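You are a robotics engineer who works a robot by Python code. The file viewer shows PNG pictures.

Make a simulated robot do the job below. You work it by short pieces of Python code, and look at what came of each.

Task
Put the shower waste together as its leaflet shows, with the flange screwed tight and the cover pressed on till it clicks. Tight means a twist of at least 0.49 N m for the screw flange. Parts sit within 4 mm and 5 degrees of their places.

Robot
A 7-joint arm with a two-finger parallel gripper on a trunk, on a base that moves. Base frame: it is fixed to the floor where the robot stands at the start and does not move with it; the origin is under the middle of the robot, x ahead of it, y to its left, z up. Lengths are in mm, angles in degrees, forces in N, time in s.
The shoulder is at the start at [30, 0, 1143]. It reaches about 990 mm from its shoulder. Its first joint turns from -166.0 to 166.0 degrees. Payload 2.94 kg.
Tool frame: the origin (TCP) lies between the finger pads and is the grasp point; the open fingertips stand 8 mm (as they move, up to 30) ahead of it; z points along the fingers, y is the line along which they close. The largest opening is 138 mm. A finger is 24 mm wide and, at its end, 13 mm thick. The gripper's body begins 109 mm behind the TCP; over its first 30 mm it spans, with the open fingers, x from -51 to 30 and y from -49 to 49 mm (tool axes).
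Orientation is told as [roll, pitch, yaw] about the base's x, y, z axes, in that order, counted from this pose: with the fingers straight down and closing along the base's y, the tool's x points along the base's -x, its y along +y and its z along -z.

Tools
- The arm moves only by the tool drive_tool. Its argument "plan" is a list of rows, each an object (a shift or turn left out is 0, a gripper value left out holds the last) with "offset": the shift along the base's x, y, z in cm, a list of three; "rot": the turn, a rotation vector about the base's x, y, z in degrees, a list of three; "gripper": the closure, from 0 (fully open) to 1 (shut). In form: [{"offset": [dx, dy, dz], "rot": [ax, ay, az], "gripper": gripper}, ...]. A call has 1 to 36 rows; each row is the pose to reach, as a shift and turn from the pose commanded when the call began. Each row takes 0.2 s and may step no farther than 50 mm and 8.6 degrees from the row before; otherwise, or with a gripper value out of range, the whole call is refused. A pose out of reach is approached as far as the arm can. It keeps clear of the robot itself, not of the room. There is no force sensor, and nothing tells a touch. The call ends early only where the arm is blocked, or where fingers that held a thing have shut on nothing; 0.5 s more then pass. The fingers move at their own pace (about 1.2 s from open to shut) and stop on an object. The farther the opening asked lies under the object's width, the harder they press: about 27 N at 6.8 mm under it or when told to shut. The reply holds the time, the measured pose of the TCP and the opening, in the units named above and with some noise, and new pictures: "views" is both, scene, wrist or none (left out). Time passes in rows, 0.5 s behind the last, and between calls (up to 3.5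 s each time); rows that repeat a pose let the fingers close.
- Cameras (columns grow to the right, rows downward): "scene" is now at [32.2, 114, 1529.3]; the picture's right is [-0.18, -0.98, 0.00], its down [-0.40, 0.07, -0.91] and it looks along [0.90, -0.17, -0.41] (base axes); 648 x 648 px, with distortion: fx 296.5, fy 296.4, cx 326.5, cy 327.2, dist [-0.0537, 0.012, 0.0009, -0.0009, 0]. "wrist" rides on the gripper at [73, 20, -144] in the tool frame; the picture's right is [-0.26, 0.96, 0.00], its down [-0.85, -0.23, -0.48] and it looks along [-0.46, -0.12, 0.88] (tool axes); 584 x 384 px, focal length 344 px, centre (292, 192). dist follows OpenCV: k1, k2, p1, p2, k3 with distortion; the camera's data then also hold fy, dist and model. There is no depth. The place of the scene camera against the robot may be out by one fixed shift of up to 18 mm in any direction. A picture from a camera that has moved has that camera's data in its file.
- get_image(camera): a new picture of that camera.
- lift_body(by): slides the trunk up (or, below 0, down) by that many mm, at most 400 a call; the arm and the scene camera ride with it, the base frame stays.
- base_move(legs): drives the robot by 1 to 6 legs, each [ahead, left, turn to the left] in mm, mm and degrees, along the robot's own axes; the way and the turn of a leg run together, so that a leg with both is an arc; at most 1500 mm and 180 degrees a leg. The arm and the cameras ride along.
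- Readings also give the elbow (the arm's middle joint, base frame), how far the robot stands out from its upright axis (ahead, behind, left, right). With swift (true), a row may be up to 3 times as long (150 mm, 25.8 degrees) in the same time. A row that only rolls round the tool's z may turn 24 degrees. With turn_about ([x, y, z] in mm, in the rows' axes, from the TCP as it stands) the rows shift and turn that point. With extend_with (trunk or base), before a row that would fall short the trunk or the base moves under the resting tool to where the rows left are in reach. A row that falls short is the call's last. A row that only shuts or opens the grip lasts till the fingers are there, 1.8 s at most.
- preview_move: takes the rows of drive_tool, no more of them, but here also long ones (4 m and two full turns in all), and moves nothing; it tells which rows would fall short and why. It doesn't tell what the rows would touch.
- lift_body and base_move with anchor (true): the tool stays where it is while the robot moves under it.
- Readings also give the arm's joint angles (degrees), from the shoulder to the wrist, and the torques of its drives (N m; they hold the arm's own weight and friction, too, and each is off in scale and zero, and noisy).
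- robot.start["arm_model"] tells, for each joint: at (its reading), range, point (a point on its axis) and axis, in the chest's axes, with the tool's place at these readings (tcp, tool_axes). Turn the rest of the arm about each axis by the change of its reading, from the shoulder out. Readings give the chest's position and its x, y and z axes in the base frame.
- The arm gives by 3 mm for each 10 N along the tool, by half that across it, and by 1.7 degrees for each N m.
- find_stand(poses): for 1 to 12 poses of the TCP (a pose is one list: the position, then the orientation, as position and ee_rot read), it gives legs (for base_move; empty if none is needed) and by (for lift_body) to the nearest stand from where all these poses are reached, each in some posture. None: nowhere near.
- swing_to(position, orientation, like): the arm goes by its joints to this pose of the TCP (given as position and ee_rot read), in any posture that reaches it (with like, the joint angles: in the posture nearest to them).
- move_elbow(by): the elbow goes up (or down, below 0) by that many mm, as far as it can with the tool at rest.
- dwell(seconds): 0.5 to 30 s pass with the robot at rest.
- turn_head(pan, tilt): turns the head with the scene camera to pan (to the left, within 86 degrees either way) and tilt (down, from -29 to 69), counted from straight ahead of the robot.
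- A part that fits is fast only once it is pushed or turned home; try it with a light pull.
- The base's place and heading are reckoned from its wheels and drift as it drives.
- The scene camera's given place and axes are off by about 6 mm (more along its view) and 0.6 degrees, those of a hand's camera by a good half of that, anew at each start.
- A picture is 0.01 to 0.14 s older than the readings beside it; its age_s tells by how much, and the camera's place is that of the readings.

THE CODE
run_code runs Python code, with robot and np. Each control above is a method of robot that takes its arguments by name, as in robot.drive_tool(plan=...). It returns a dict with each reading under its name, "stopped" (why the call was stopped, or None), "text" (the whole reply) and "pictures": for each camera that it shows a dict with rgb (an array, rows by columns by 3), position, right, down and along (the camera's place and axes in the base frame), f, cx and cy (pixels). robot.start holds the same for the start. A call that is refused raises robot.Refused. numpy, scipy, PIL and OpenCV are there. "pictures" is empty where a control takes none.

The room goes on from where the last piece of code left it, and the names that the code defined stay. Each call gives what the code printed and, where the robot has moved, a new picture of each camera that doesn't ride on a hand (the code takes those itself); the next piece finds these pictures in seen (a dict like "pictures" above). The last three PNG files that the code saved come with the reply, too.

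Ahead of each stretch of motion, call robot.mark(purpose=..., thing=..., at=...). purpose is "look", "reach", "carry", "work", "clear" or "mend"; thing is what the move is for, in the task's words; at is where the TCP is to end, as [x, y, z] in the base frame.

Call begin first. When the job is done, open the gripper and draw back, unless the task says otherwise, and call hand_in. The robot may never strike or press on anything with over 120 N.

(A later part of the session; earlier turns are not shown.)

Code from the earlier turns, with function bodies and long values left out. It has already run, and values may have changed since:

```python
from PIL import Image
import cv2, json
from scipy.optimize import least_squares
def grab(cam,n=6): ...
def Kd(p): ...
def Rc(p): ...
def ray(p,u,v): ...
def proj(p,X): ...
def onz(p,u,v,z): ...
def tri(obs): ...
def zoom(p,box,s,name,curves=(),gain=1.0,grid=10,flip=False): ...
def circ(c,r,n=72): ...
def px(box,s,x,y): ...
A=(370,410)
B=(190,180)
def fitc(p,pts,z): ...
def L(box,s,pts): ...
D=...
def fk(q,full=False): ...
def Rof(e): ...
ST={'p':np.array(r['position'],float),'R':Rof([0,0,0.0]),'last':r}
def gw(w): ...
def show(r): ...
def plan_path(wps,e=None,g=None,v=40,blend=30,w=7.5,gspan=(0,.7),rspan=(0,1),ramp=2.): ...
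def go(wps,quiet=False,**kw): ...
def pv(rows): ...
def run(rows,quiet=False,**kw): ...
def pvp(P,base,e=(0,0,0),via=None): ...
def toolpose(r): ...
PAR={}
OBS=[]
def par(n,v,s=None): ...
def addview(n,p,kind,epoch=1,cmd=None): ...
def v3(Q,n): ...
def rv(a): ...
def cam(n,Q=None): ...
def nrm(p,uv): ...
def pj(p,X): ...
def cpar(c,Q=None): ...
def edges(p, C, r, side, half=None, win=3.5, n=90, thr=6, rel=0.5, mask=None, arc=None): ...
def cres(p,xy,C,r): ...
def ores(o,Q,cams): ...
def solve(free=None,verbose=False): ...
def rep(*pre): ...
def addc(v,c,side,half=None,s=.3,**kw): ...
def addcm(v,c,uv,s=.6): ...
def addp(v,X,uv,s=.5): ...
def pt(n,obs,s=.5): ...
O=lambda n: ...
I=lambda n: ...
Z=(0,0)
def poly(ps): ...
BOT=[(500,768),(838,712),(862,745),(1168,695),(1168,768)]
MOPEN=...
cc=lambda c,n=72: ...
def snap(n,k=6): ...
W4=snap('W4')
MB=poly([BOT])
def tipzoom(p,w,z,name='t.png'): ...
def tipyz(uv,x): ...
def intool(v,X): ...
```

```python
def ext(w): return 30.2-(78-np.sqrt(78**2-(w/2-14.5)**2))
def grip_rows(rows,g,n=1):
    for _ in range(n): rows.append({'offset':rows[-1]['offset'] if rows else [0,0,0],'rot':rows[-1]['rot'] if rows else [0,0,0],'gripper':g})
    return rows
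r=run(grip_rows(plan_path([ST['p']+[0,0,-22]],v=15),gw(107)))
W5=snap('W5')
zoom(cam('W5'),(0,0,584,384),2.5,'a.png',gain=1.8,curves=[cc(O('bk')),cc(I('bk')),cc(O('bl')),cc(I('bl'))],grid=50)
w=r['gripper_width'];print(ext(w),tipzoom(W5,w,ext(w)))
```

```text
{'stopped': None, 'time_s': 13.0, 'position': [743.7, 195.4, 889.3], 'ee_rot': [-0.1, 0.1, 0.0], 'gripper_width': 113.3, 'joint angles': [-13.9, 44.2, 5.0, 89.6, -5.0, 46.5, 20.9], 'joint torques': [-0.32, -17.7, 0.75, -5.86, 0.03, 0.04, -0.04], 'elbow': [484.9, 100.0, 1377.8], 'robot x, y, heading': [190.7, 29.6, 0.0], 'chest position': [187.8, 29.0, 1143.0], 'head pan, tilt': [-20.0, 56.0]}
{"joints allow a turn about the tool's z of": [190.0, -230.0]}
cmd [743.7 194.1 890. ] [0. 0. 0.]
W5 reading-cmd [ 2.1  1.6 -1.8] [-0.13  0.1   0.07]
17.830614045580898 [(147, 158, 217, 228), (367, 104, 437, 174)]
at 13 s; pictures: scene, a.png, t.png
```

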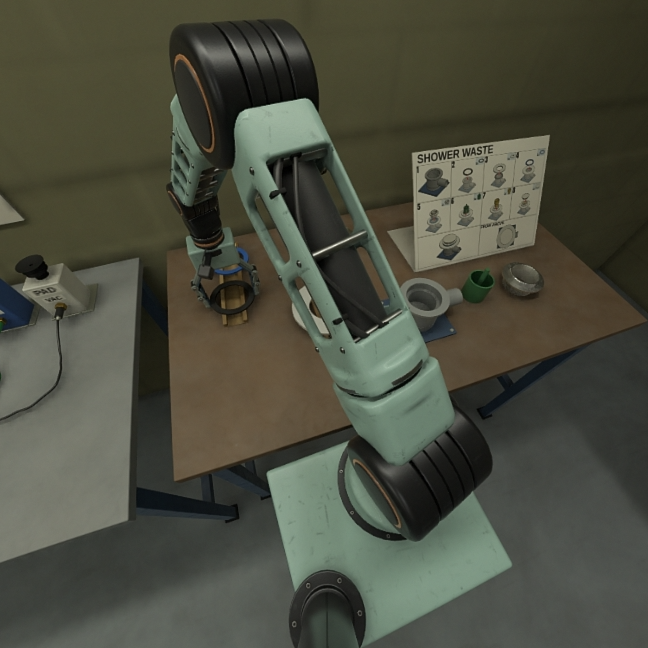

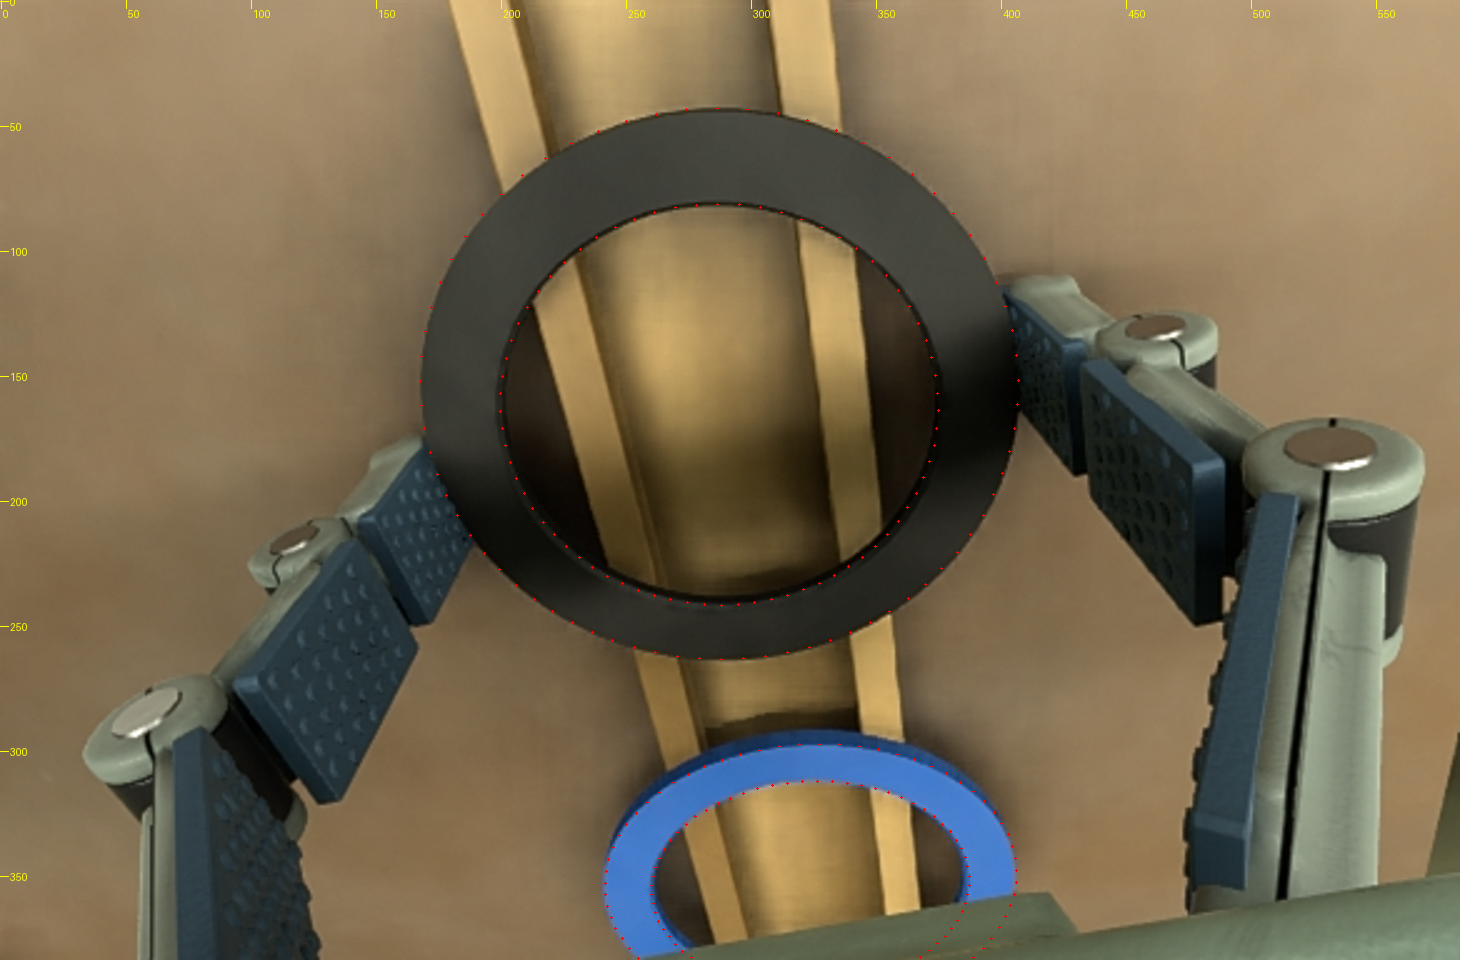

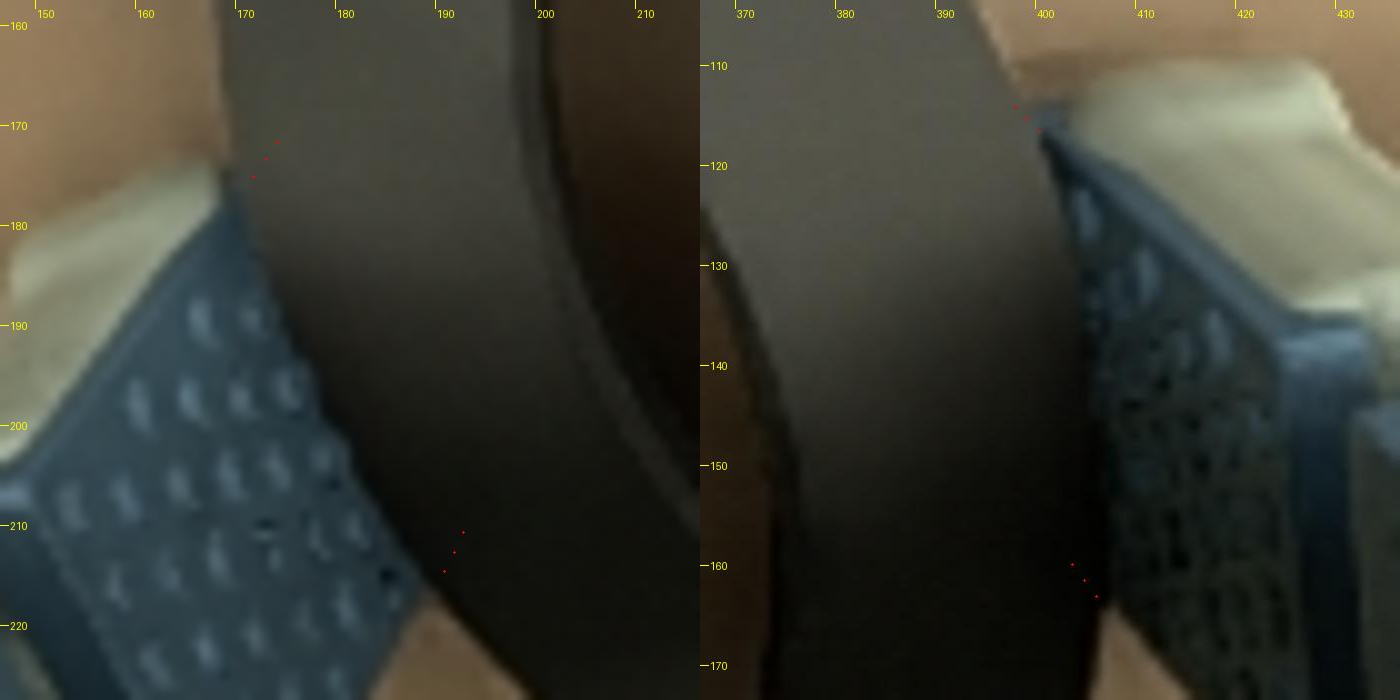

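```python
for n in('bl',):
    addc('W5',O(n),1,'sil',mask=MB,rel=.7);addc('W5',I(n),-1,'sil',mask=MB,rel=.7)
robot.mark(purpose='carry',thing='black seal ring',at=[533,-227,963])
r=go([[743.7,194.1,950],[560,-180,1010],[533.5,-228,1005],[533.5,-228,984]],v=42,blend=45)
W6=snap('W6')
zoom(cam('W6'),(0,0,584,384),2.5,'a.png',gain=1.5,curves=[cc(O('body')),cc(I('body')),cc(O('wh')),cc(O('gr'))],grid=50)
```

```text
{'stopped': None, 'time_s': 16.4, 'position': [534.2, -227.1, 984.2], 'ee_rot': [-0.1, 0.2, 0.0], 'gripper_width': 113.3, 'joint angles': [33.3, 16.6, -6.7, 118.4, 2.5, 45.1, -41.5], 'joint torques': [-0.76, -11.28, -0.33, -5.67, -0.1, -0.02, 0.02], 'elbow': [329.4, -46.3, 1479.0], 'robot x, y, heading': [190.7, 29.7, 0.0], 'chest position': [188.0, 29.0, 1143.0], 'head pan, tilt': [-20.0, 56.0]}
{"joints allow a turn about the tool's z of": [270.0, -140.0]}
cmd [ 533.5 -228.   984. ] [0. 0. 0.]
W6 reading-cmd [1.7 1.2 0.8] [-0.06  0.06  0.21]
at 16 s; pictures: scene, a.png
```

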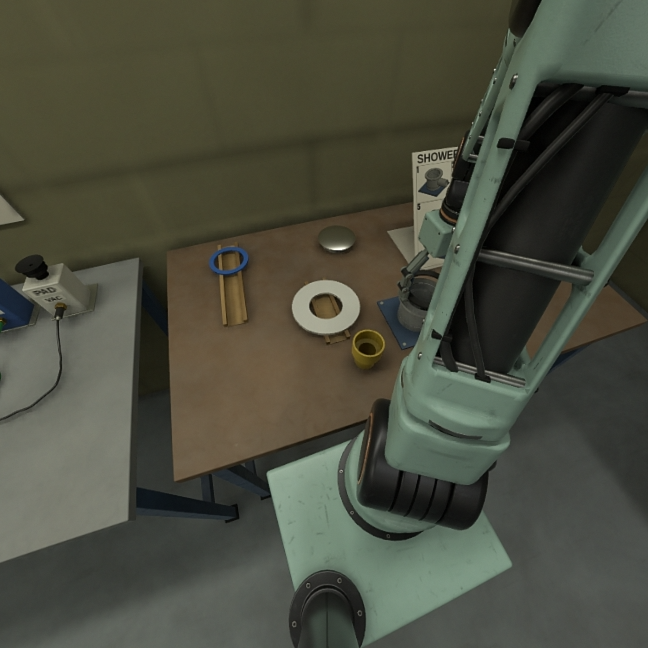

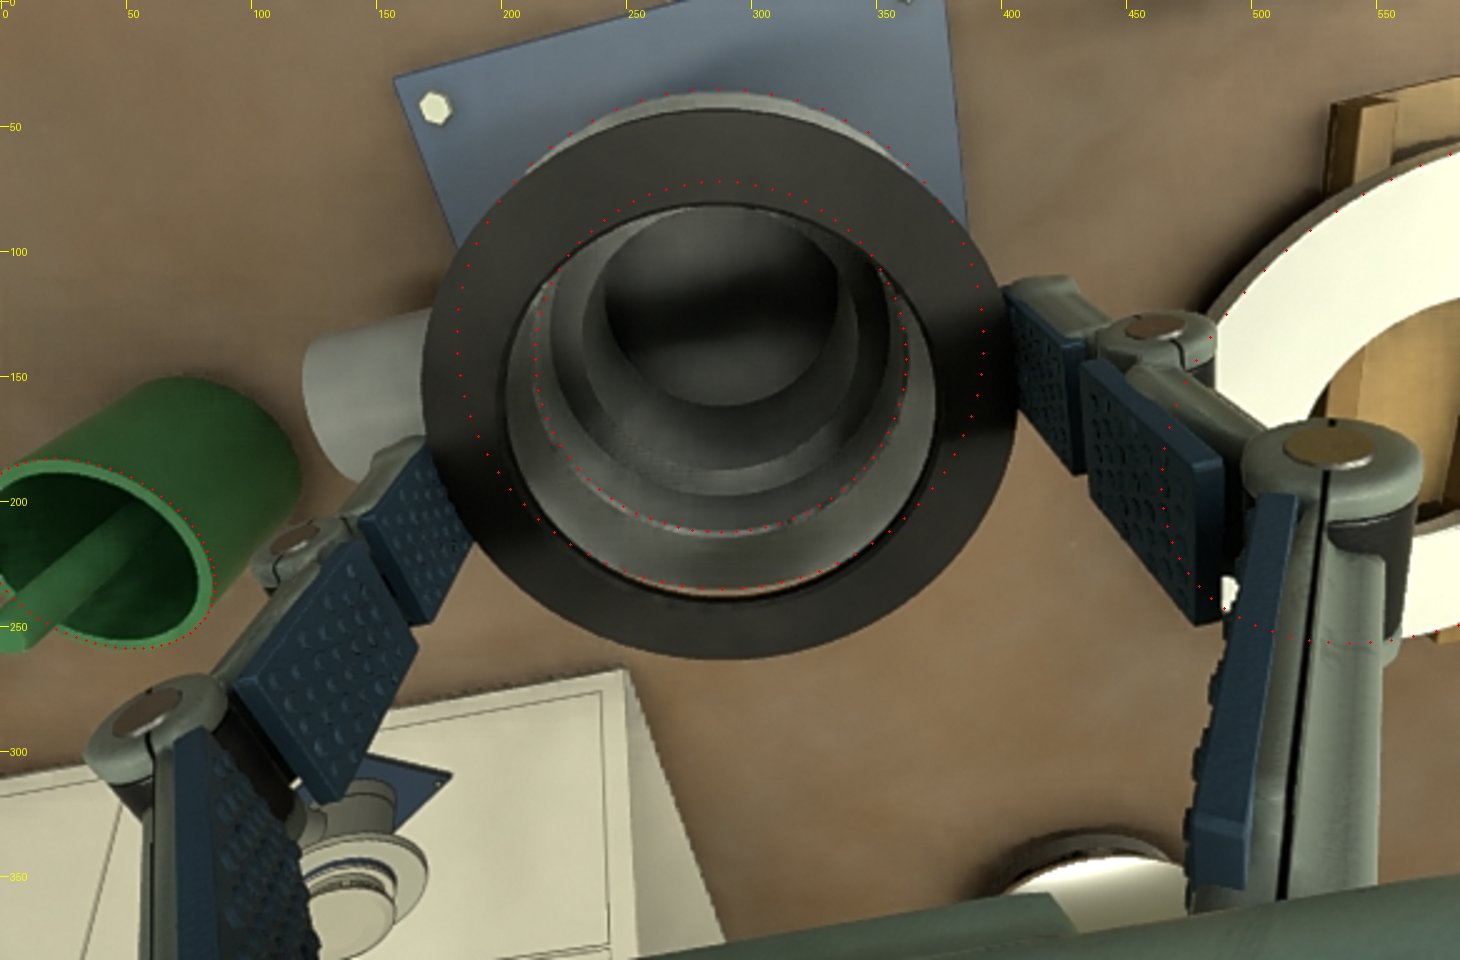

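```python
def ringmask(p,C,ro,ri,pad=3):
    m=np.zeros((384,584),np.uint8);cv2.fillPoly(m,[proj(p,circ(C,ro)).round().astype(np.int32)],1)
    if ri: cv2.fillPoly(m,[proj(p,circ(C,ri)).round().astype(np.int32)],0)
    return cv2.dilate(m,np.ones((2*pad+1,)*2,np.uint8))>0
def fromtool(v,X):
    p=cam(v);T=cam('T');return p['position']+p['M'].T@(T['M']@(np.array(X,float)-T['position']))
def fitring(p,C,specs,it=3,fixz=False,**kw):
    # specs: (radius, side, half, dz[, kw]); free centre
    C=np.array(C,float)
    for _ in range(it):
        E=[(nrm(p,e),s) for s in specs for e in [edges(p,C+[0,0,s[3]],s[0],s[1],s[2],**{**kw,**(s[4] if len(s)>4 else {})})] if len(e)>3]
        f=lambda x:np.concatenate([cres(p,xy,np.r_[x[:2],C[2] if fixz else x[2]]+[0,0,s[3]],s[0]) for xy,s in E])
        o=least_squares(f,C,loss='cauchy',f_scale=.4);C=np.r_[o.x[:2],C[2] if fixz else o.x[2]]
    return C,len(o.fun),round(float(np.median(abs(o.fun))),2)
p=cam('W6');Ck,n,e=fitring(p,fromtool('W6',[0,0,13]),[(57.05,1,'sil',0),(42.05,-1,'sil',0),(42.05,-1,'wall',-3.8)],rel=.6,win=2.5);print(intool('W6',Ck),n,e)
Tk=intool('W6',Ck)
m=ringmask(p,Ck,57,41.5,1)
for _ in range(2):
    addc('W6',O('body'),1,None,mask=m,win=1.8,rel=.6,n=180);addc('W6',I('body'),-1,None,mask=m,win=2,rel=.9,thr=3)
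    addc('W6',O('wh'),1,None,win=2,rel=.7,arc=(175,225),n=20)
    if _==0: pt('scR',{'W6':px(Z,2.5,435,108)});pt('leaf',{'S0':px(A,8,420,190),'W0':px(B,7,875,945),'W6':px(Z,2.5,626,670)},.8)
    solve()
rep('wt','wr','W6.t','od');rep('body','wh','sc','leaf')
print('body in tool',intool('W6',cpar(O('body'))[0]))
p=cam('W6');Cb,n,e=fitring(p,cpar(O('body'))[0],[(58,1,None,0,dict(n=180)),(41,-1,None,0,dict(rel=.9,thr=3))],mask=m,win=1.8);print(intool('W6',Cb),n,e)
zoom(p,(160,25,420,275),5.5,'a.png',gain=2,curves=[cc(O('body')),cc(I('body'))])
```

```text
[ 0.56  0.1  11.89] 161 0.2
wt0=1.21±0.2  wr0=-0.13±0.1  od0=1.26±0.7  wt1=2.17±0.2  wr1=-0.21±0.1  od1=-1.77±1.0  wt2=6.59±1.2  wr2=0.05±0.1  od2=0.12±0.1  W6.t0=-0.11±0.4  W6.t1=0.02±0.4  W6.t2=0.21±0.4
body.x=533.89±0.7  body.y=-227.68±0.5  body.z=943.29±1.3  body.ro=57.97±0.2  body.ri=41.01±0.1  wh.x=632.15±0.6  wh.y=-22.64±0.4  wh.z=880.07±1.2  wh.ro=84.98±0.1  wh.ri=41.99±0.1  scL.x=470.63±1.9  scL.y=-160.66±0.8  scL.z=867.45±3.0  scR.x=466.45±0.8  scR.y=-290.83±0.8  scR.z=867.42±1.8  wh.zb=872.58±1.2  leaf.x=672.48±4.3  leaf.y=-304.62±1.9  leaf.z=862.20±5.0
body in tool [ 0.28 -0.37 41.29]
[ 0.24 -0.52 41.58] 130 0.2
at 16 s; pictures: a.png
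```

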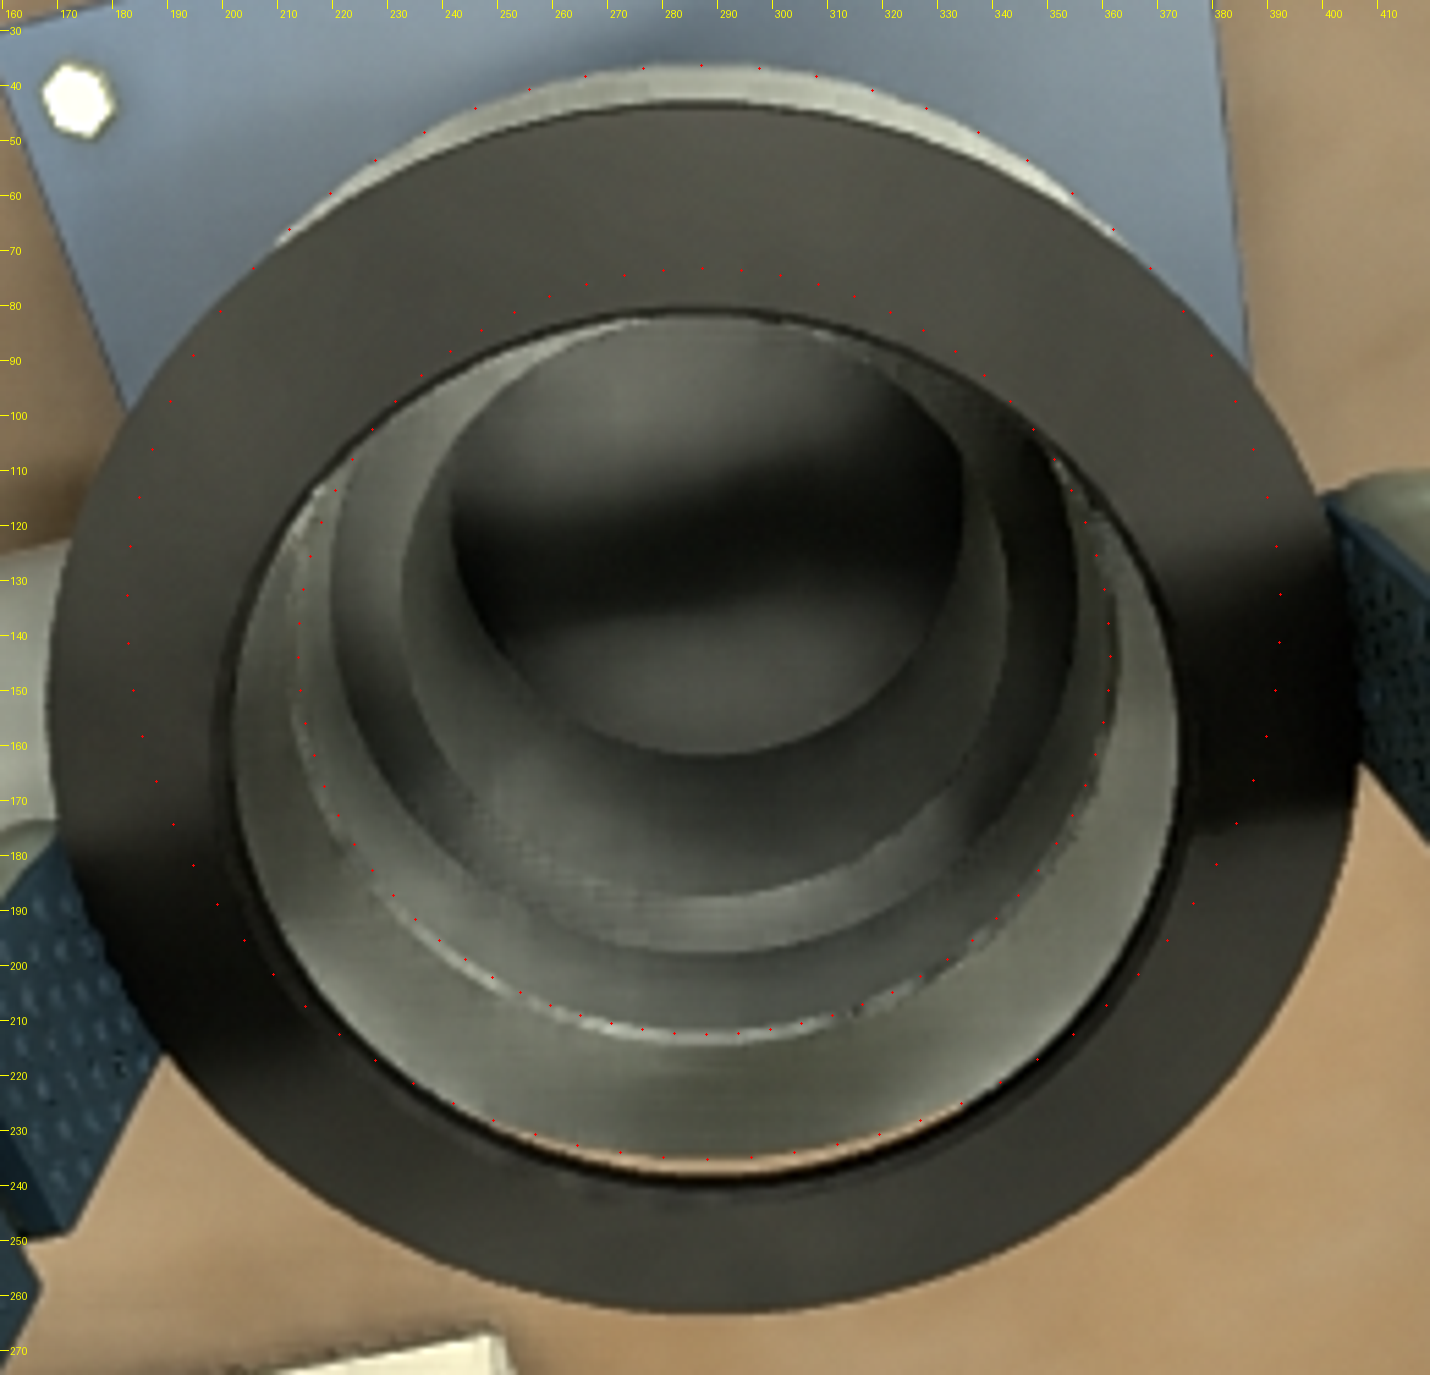

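```python
robot.mark(purpose='carry',thing='black seal ring',at=[533.8,-228.5,961])
r=run(grip_rows(grip_rows(plan_path([ST['p']+[.3,-.5,-23.2]],v=12),ST['g']),gw(124)))
W7=snap('W7')
zoom(cam('W7'),(140,25,440,285),5,'a.png',gain=2,curves=[cc(O('body')),cc(I('body'))])
p=cam('W7');Ck,n,e=fitring(p,cpar(O('body'))[0]+[0,0,4],[(57.05,1,'sil',0),(42.05,-1,'sil',0)],rel=.6,win=2.5);print(Ck,intool('W7',Ck),n,e, cpar(O('body')))
```

```text
{'stopped': None, 'time_s': 17.5, 'position': [533.9, -227.9, 961.4], 'ee_rot': [0.0, 0.1, 0.1], 'gripper_width': 124.7, 'joint angles': [33.7, 19.3, -6.4, 119.4, 3.2, 41.6, -42.2], 'joint torques': [-0.9, -11.82, -0.23, -5.35, -0.11, -0.08, 0.02], 'elbow': [343.4, -53.8, 1473.4], 'robot x, y, heading': [190.7, 29.6, 0.0], 'chest position': [187.7, 29.0, 1142.9], 'head pan, tilt': [-20.0, 56.0]}
{"joints allow a turn about the tool's z of": [270.0, -190.0]}
cmd [ 533.8 -228.5  960.8] [0. 0. 0.]
W7 reading-cmd [0.1 1.5 0. ] [ 0.04 -0.08  0.16]
[ 533.5  -227.8   948.41] [ 0.48 -0.2  12.44] 99 0.11 (array([ 533.89, -227.68,  943.29]), np.float64(57.96883799681656))
at 17 s; pictures: scene, a.png
```

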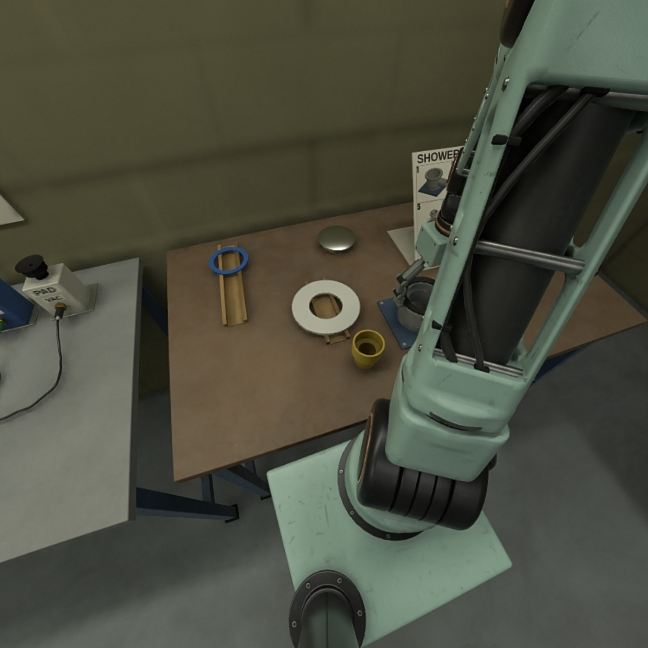

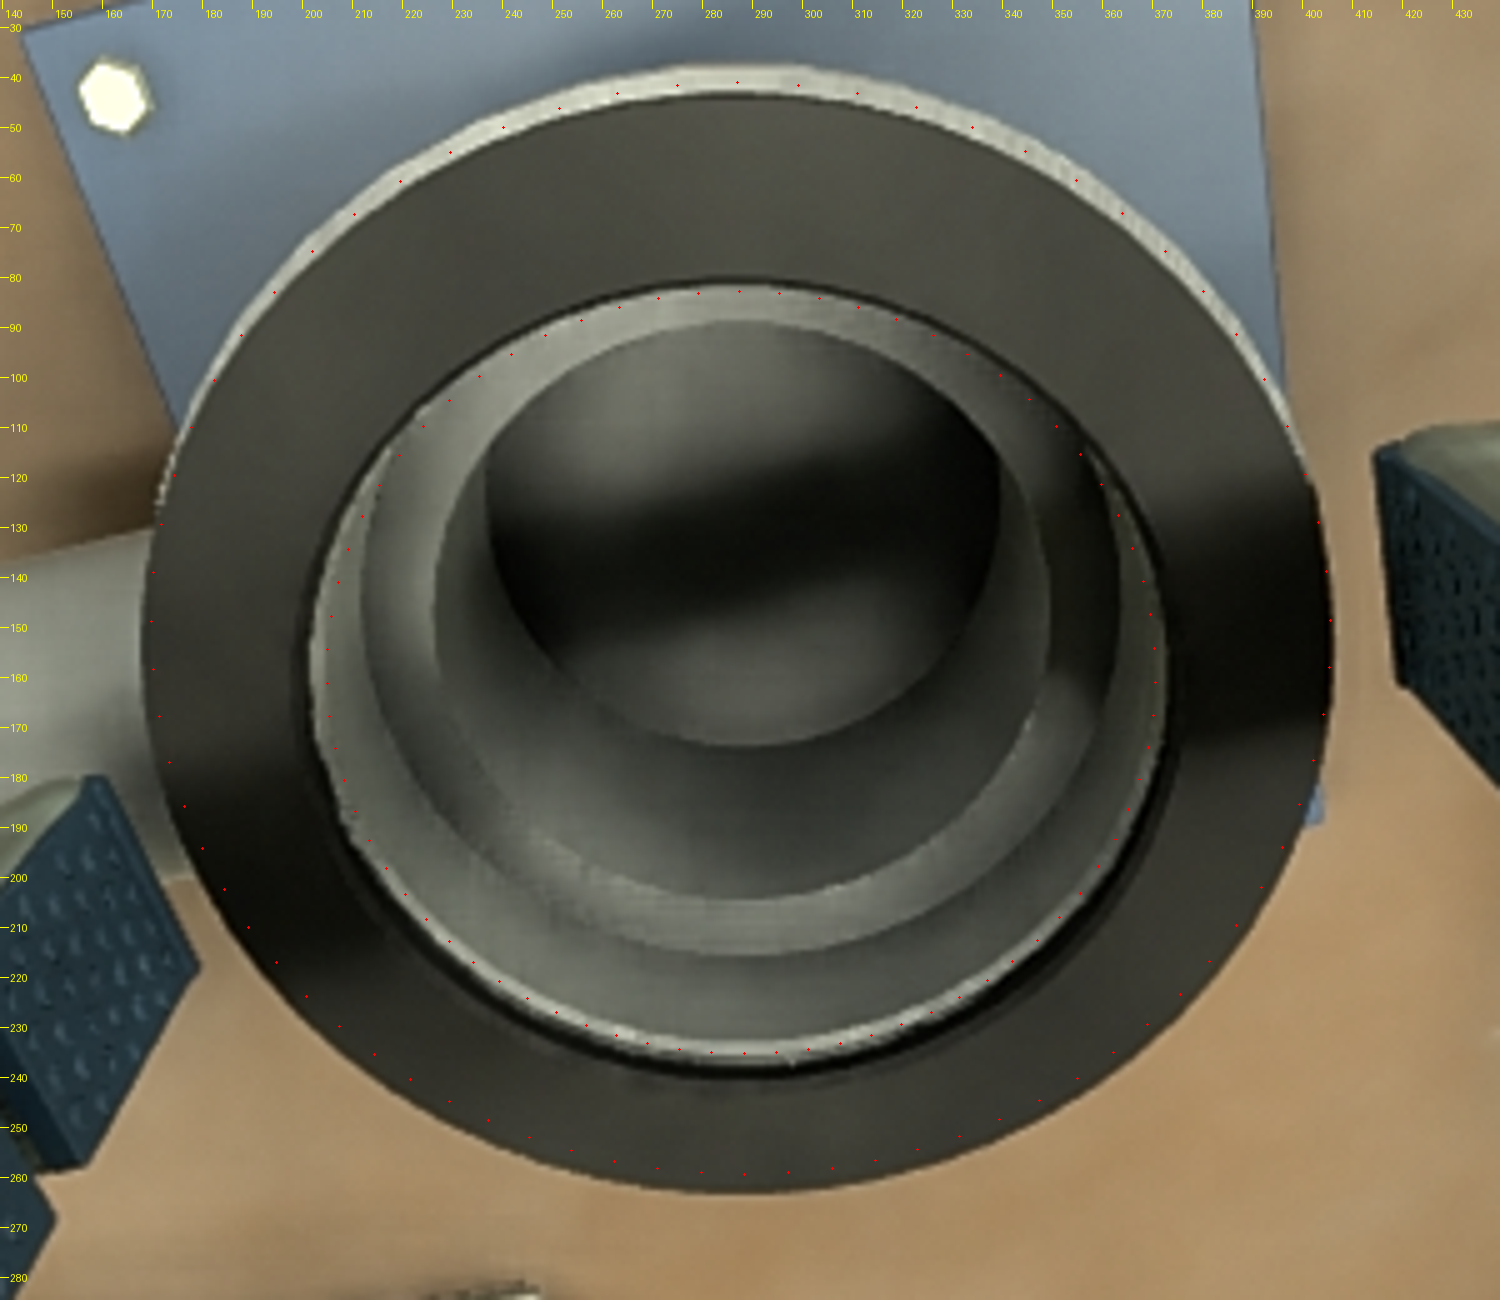

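```python
par('body.z2',922);par('body.r2',34);par('body.z3',878)
B6=(160,25);B7=(140,25)
L2=('body','body.z2','body.r2');L1=('body','body.z2','body.ri');L3=('body','body.z3','body.r2')
addcm('W6',L2,L(B6,5.5,[(401,595),(705,896),(1008,600)]));addcm('W7',L2,L(B7,5,[(434,610),(742,899),(1049,620),(740,320)]))
addcm('W6',L1,L(B6,5.5,[(330,600),(705,953),(1078,600)]));addcm('W7',L1,L(B7,5,[(361,590),(742,955),(1120,600)]))
addcm('W6',L3,L(B6,5.5,[(451,510),(705,755),(964,505)]));addcm('W7',L3,L(B7,5,[(485,490),(742,746),(1001,480)]))
pt('scR',{'W7':px(B7,5,114,97)})
solve();rep('body','W7.t')
for _ in range(2):
    for v in('W6','W7'):
        for c in(L1,L2,L3): addc(v,c,-1,None,win=2,rel=.9,thr=2,arc=None if (c==L2 and v=='W7') else(-110,80))
    solve()
rep('body','W7.t','W6.t','wr','wt')
p=cam('W7');Ck,n,e=fitring(p,cpar(O('body'))[0]+[0,0,4],[(57.05,1,'sil',0),(42.05,-1,'sil',0)],rel=.6,win=2.5);print(Ck,intool('W7',Ck),n,e, intool('W7',cpar(O('body'))[0]),intool('W6',cpar(O('body'))[0]))
zoom(cam('W7'),(140,25,440,285),5,'a.png',gain=2,curves=[cc(c) for c in(O('body'),I('body'),L1,L2,L3)])
```

```text
body.x=533.39±0.7  body.y=-227.67±0.4  body.z=943.25±1.2  body.ro=57.95±0.2  body.ri=41.00±0.1  W7.t0=0.51±0.4  W7.t1=-0.11±0.4  W7.t2=0.01±0.4  body.z2=924.52±1.3  body.r2=33.40±0.2  body.z3=882.13±1.6
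wt0=1.16±0.2  wr0=-0.10±0.1  wt1=2.10±0.2  wr1=-0.22±0.1  wt2=6.59±1.2  wr2=0.02±0.1  body.x=533.34±0.6  body.y=-227.65±0.4  body.z=943.41±1.2  body.ro=57.91±0.2  body.ri=41.01±0.1  W6.t0=-0.50±0.4  W6.t1=0.13±0.4  W6.t2=0.26±0.3  W7.t0=0.51±0.4  W7.t1=-0.15±0.4  W7.t2=-0.10±0.4  body.z2=924.92±1.3  body.r2=33.36±0.1  body.z3=882.66±1.4
[ 534.16 -227.94  948.44] [ 0.49 -0.2  12.38] 99 0.11 [ 1.32  0.1  17.4 ] [ 0.4  -0.5  41.19]
at 17 s; pictures: a.png
```

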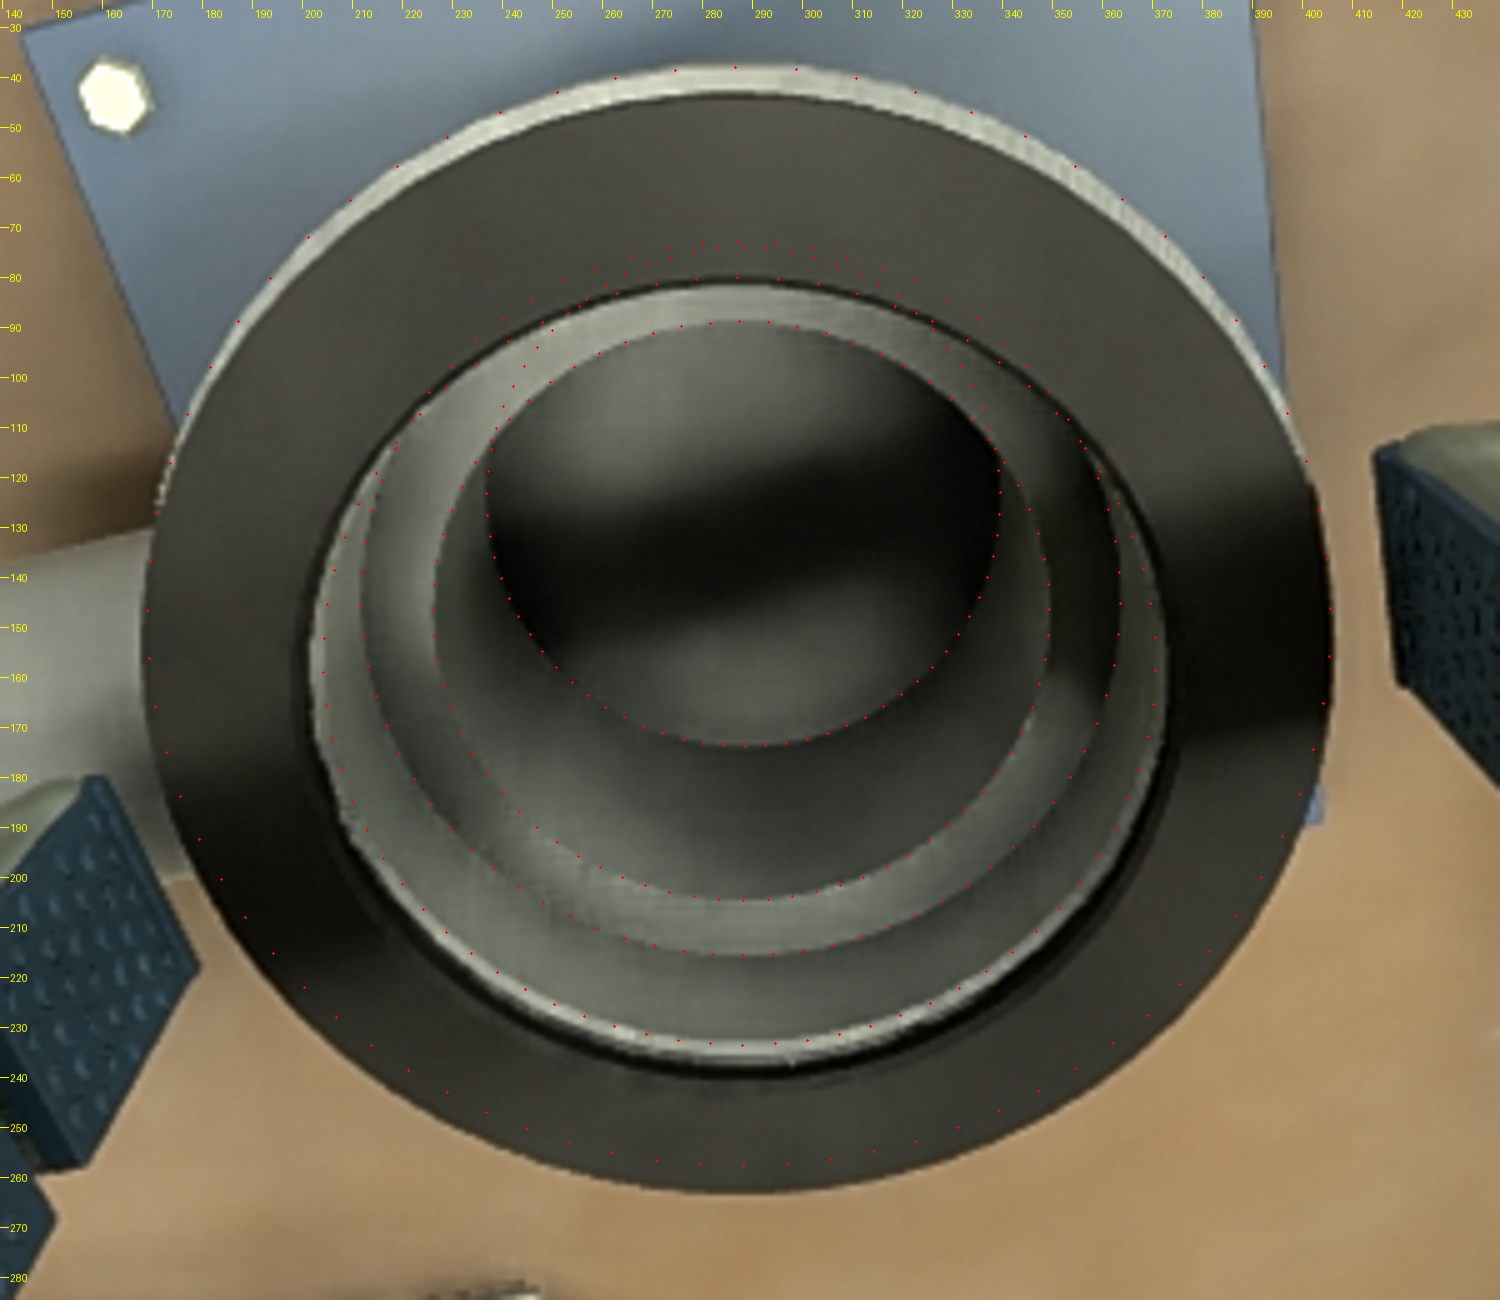

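```python
robot.mark(purpose='reach',thing='white tray disc',at=[632,-86,903])
r=go([[533.8,-228.5,1005],[632,-86,1005],[632,-86,925]],v=40,blend=35,g=gw(62),gspan=(.2,1))
W8=snap('W8')
zoom(cam('W8'),(0,0,584,384),2.5,'a.png',gain=1.3,curves=[cc(O('wh')),cc(I('wh')),circ(Ck,57)],grid=50)
w=r['gripper_width'];print(ext(w),tipzoom(W8,w,ext(w)))
```

```text
{'stopped': None, 'time_s': 19.6, 'position': [632.3, -85.1, 926.0], 'ee_rot': [0.1, 0.1, 0.0], 'gripper_width': 61.8, 'joint angles': [15.3, 25.9, -0.3, 116.1, 0.4, 38.0, -15.8], 'joint torques': [-0.21, -13.38, 0.35, -5.25, 0.09, -0.03, -0.09], 'elbow': [398.5, -19.3, 1449.6], 'robot x, y, heading': [190.7, 29.7, 0.0], 'chest position': [187.8, 29.0, 1143.0], 'head pan, tilt': [-20.0, 56.0]}
{"joints allow a turn about the tool's z of": [240.0, -210.0]}
cmd [632. -86. 925.] [0. 0. 0.]
W8 reading-cmd [1.1 1.1 0.4] [ 0.06 -0.02  0.12]
28.456409566671834 [(197, 138, 267, 208), (311, 109, 381, 179)]
at 20 s; pictures: scene, a.png, t.png
```

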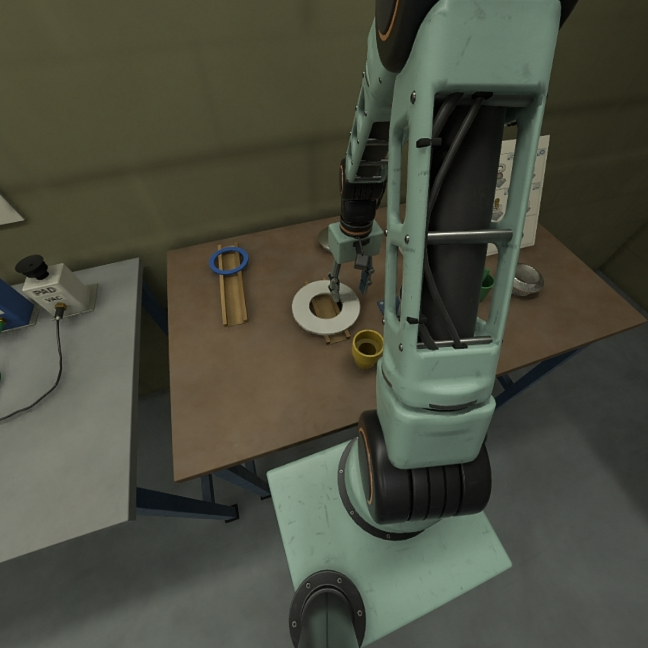

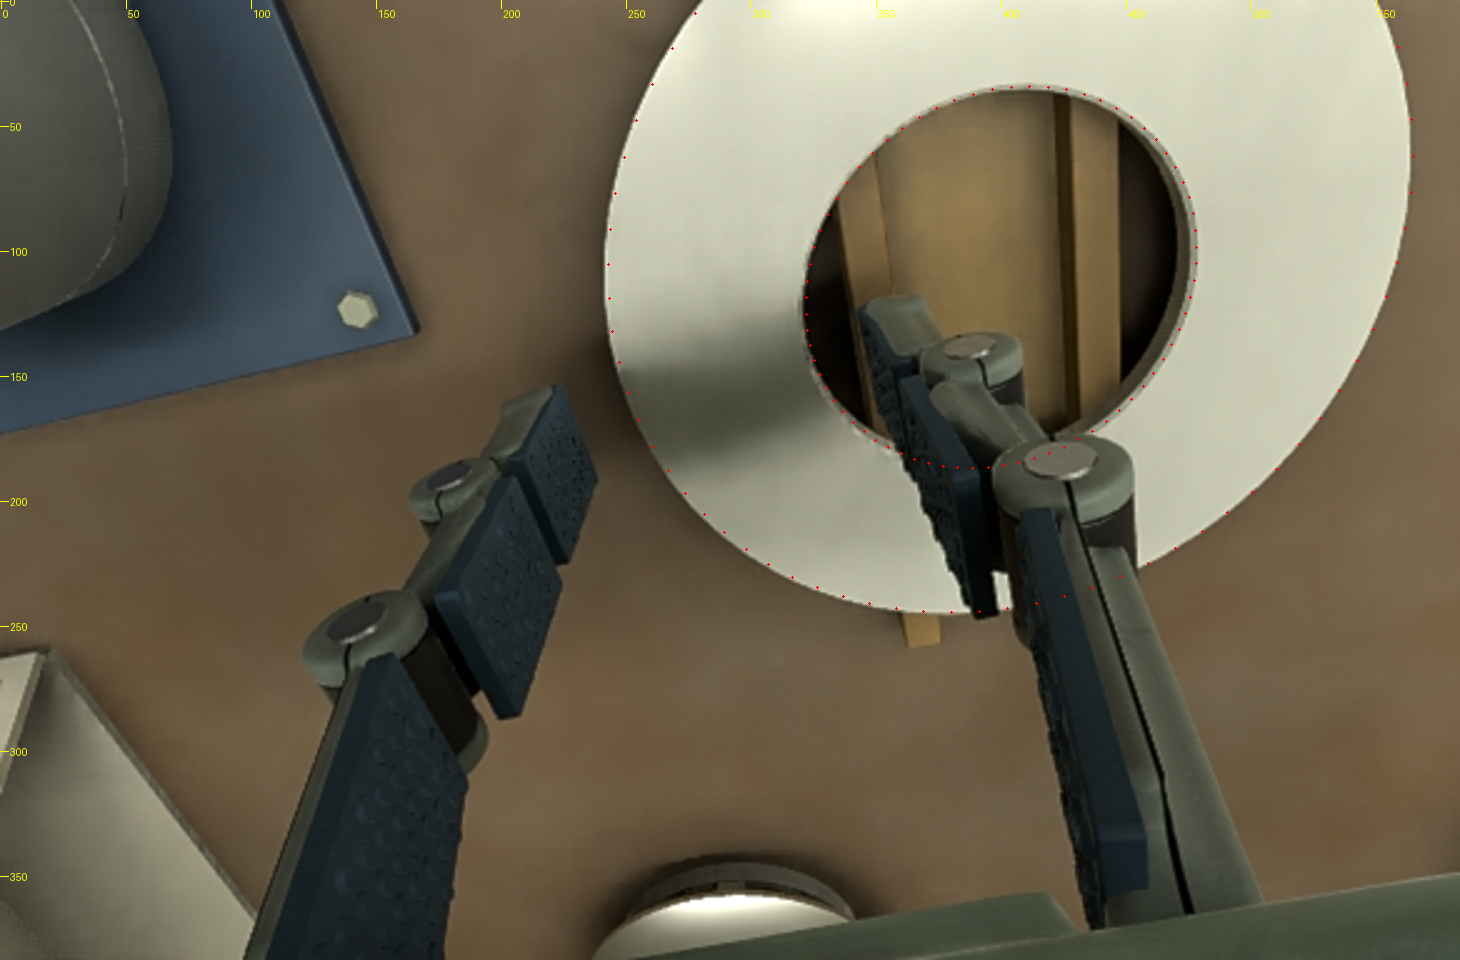

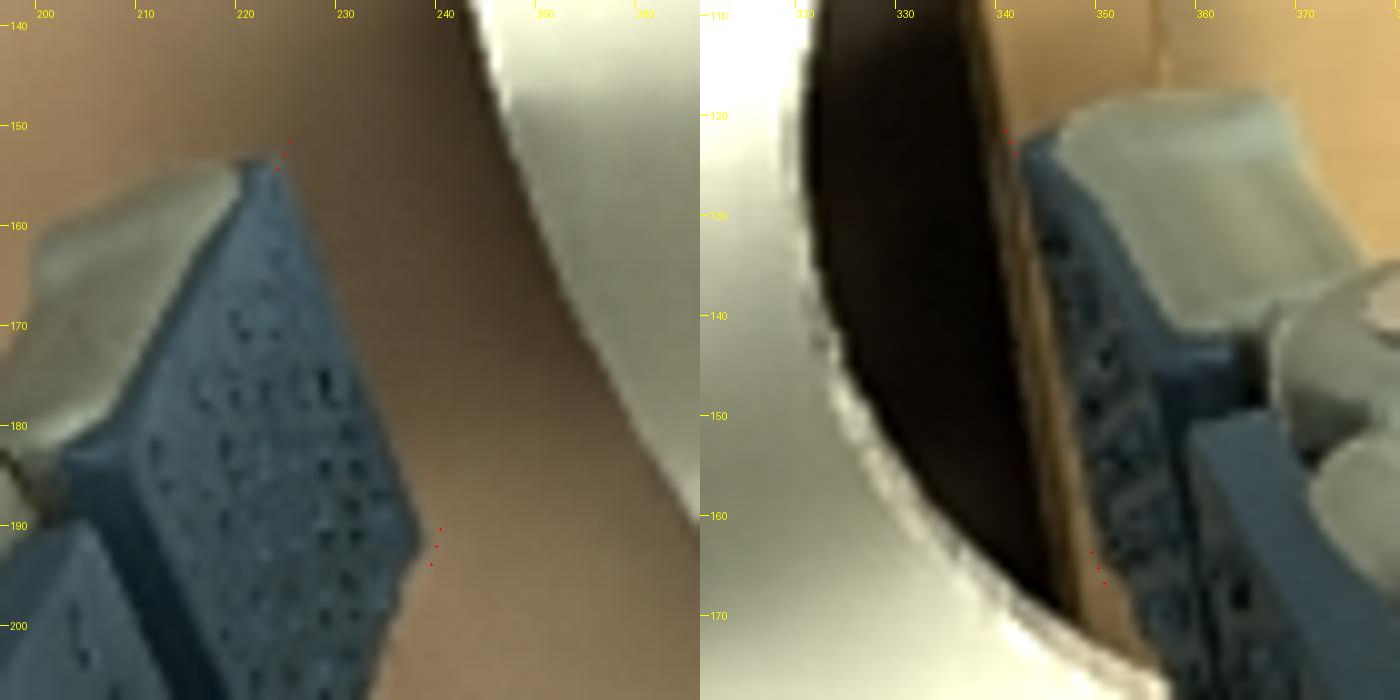

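```python
for _ in range(2): addc('W8',O('wh'),1,None,win=3,rel=.7);solve()
rep('wh','wr','wt','W8.t')
p=cam('W8');Cw,n,e=fitring(p,cpar(O('wh'))[0],[(85,1,None,0)],rel=.7,win=2.5);t=intool('W8',Cw);print(t,n,e,intool('W8',cpar(O('wh'))[0]))
d=np.array([-t[0],t[1]-62.6,-(t[2]+6.7-29.8)]);print(d)
assert abs(d[0])<2 and abs(d[1])<2 and -25<d[2]<-20
r=run(grip_rows(plan_path([ST['p']+d],v=15),gw(36)))
W9=snap('W9')
p=cam('W9');Cw,n,e=fitring(p,cpar(O('wh'))[0],[(85,1,None,0)],rel=.7,win=3.5);Tw=intool('W9',Cw);print(Tw,n,e)
zoom(p,(0,0,584,384),2.5,'a.png',gain=1.3,curves=[circ(Cw,85)],grid=50)
```

```text
wt0=1.17±0.2  wr0=-0.08±0.1  wt1=2.04±0.2  wr1=-0.22±0.1  wt2=6.59±1.2  wr2=0.03±0.1  wh.x=632.02±0.6  wh.y=-22.78±0.3  wh.z=880.15±1.1  wh.ro=85.03±0.1  wh.ri=42.04±0.1  wh.zb=872.62±1.1  W8.t0=-0.05±0.3  W8.t1=0.44±0.3  W8.t2=-0.24±0.3
[ 0.48 61.89 44.78] 61 0.1 [ 0.46 61.92 44.87]
[ -0.48  -0.71 -21.68]
{'stopped': None, 'time_s': 21.5, 'position': [632.3, -84.6, 904.9], 'ee_rot': [0.3, 0.0, 0.0], 'gripper_width': 44.8, 'joint angles': [15.6, 28.6, -0.2, 116.6, 0.6, 34.9, -16.2], 'joint torques': [-0.78, -12.22, 0.03, -4.48, -0.07, 0.04, 0.02], 'elbow': [414.6, -24.8, 1445.6], 'robot x, y, heading': [190.7, 29.6, 0.0], 'chest position': [187.6, 29.0, 1143.0], 'head pan, tilt': [-20.0, 56.0]}
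{"joints allow a turn about the tool's z of": [240.0, -210.0]}
cmd [631.52 -86.71 903.32] [0. 0. 0.]
W9 reading-cmd [1.68 0.61 1.28] [ 0.27 -0.04  0.01]
[ 1.53 62.6  23.53] 50 0.1
at 22 s; pictures: scene, a.png
```

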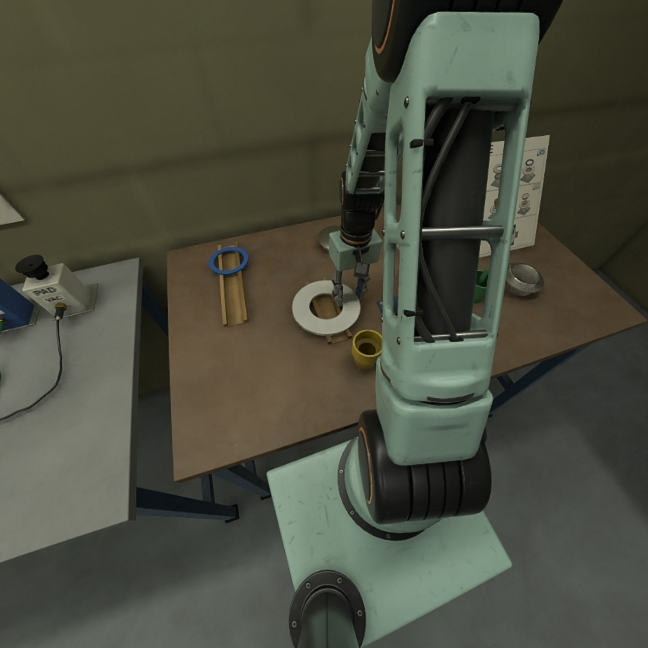

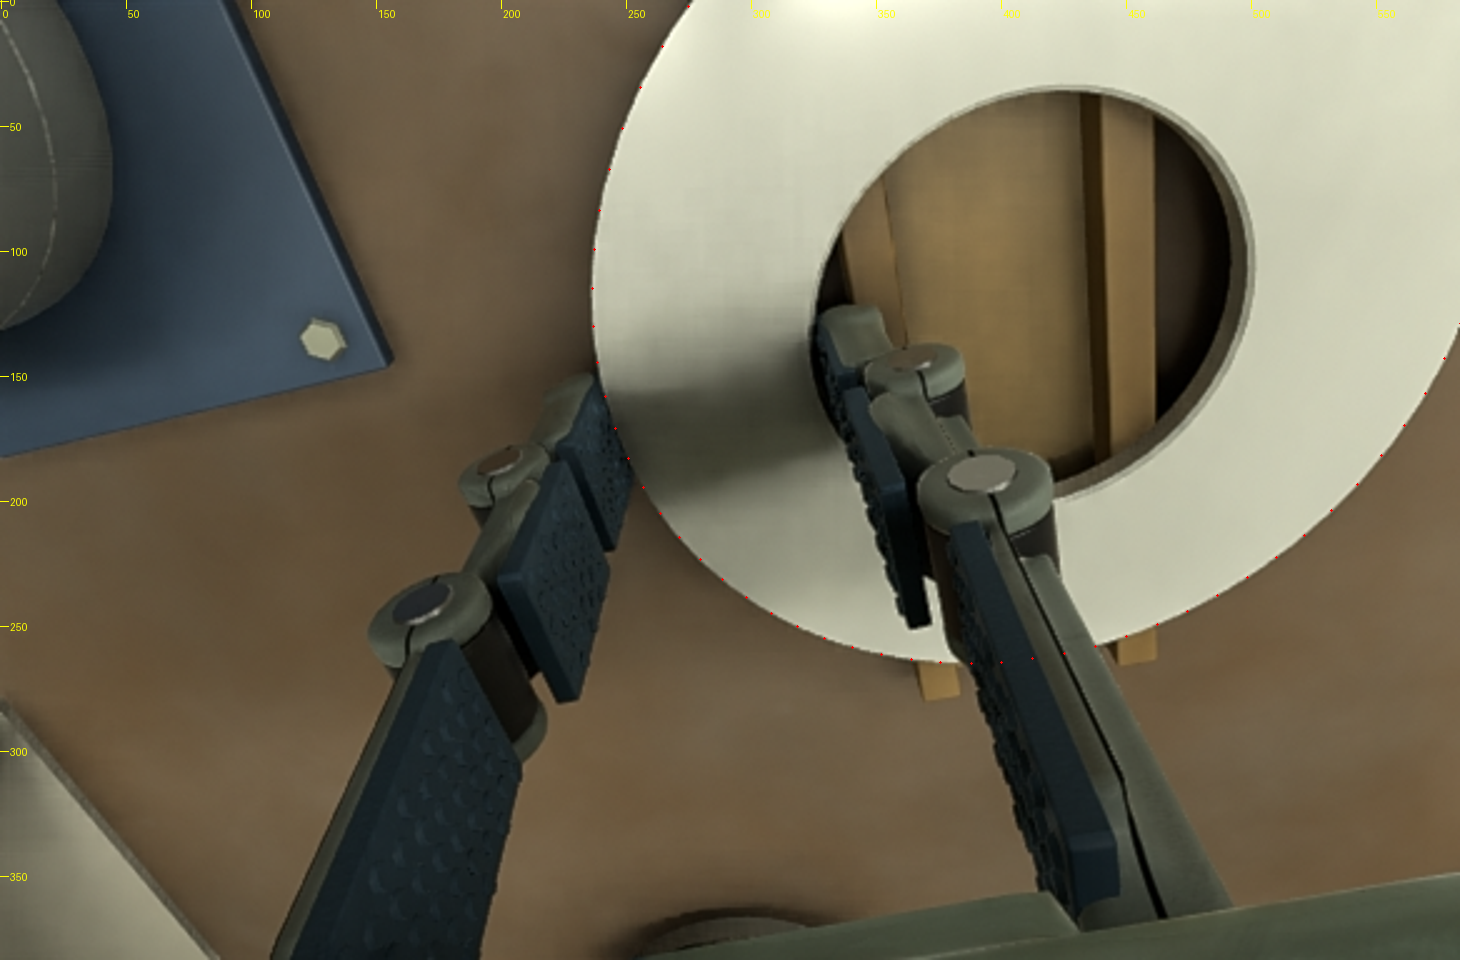

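```python
robot.mark(purpose='carry',thing='white tray disc',at=[534,-291,980])
p0=ST['p']
r=go([[p0[0],p0[1],1012],[534,-291.1,1012],[534,-291.1,993]],v=35,blend=40)
W10=snap('W10')
p=cam('W10');Cw,n,e=fitring(p,fromtool('W10',Tw),[(85,1,None,0)],rel=.7,win=4);print(intool('W10',Cw),n,e)
zoom(p,(0,0,584,384),2.5,'a.png',gain=1.3,curves=[circ(Cw,85),cc(L1),cc(L2),cc(L3)],grid=50)
zoom(p,(300,10,530,220),6,'b.png',gain=2,curves=[circ(Cw,43),cc(L1),cc(L2),cc(L3),cc(I('body'))])
```

```text
time_s: 23.3
position: [619.7, -112.2, 1007.0]
ee_rot: [-0.1, 0.1, 0.0]
gripper_width: 37.2
joint angles: [18.2, 16.7, -1.4, 113.4, 0.3, 49.9, -19.6]
joint torques: [-0.22, -11.79, 0.07, -6.42, 0.02, 0.07, -0.04]
elbow: [351.4, -12.1, 1476.3]
joints allow a turn about the tool's z of: [240.0, -210.0]
trunk travel left (down, up): [-364.0, 90.0]
robot x, y, heading: [190.7, 29.7, 0.0]
stands out: [483.0, 283.0, 283.0, 283.0]
chest position: [187.9, 29.1, 1143.0]
chest axes: [[1.0, 0.0006, -0.0001], [-0.0006, 1.0, -0.0002], [0.0001, 0.0002, 1.0]]
head pan, tilt: [-20.0, 56.0]
stopped in row 5: the held thing left the tool; the commanded pose is now the measured one
Traceback (most recent call last):
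  File "code25", line 4, in <module>
    r=go([[p0[0],p0[1],1012],[534,-291.1,1012],[534,-291.1,993]],v=35,blend=40)
  File "code8", line 40, in go
    def go(wps,quiet=False,**kw): return run(plan_path(wps,**kw),quiet=quiet)
                                         ~~~^^^^^^^^^^^^^^^^^^^^^^^^^^^^^^^^^
  File "code9", line 13, in run
    ST['p']=np.array(r['position'],float);ST['R']=Rof(r['ee_rot']);print(r['text']);raise RuntimeError('move ended early')
                                                                                    ^^^^^^^^^^^^^^^^^^^^^^^^^^^^^^^^^^^^^^
RuntimeError: move ended early
at 23 s; pictures: scene
```

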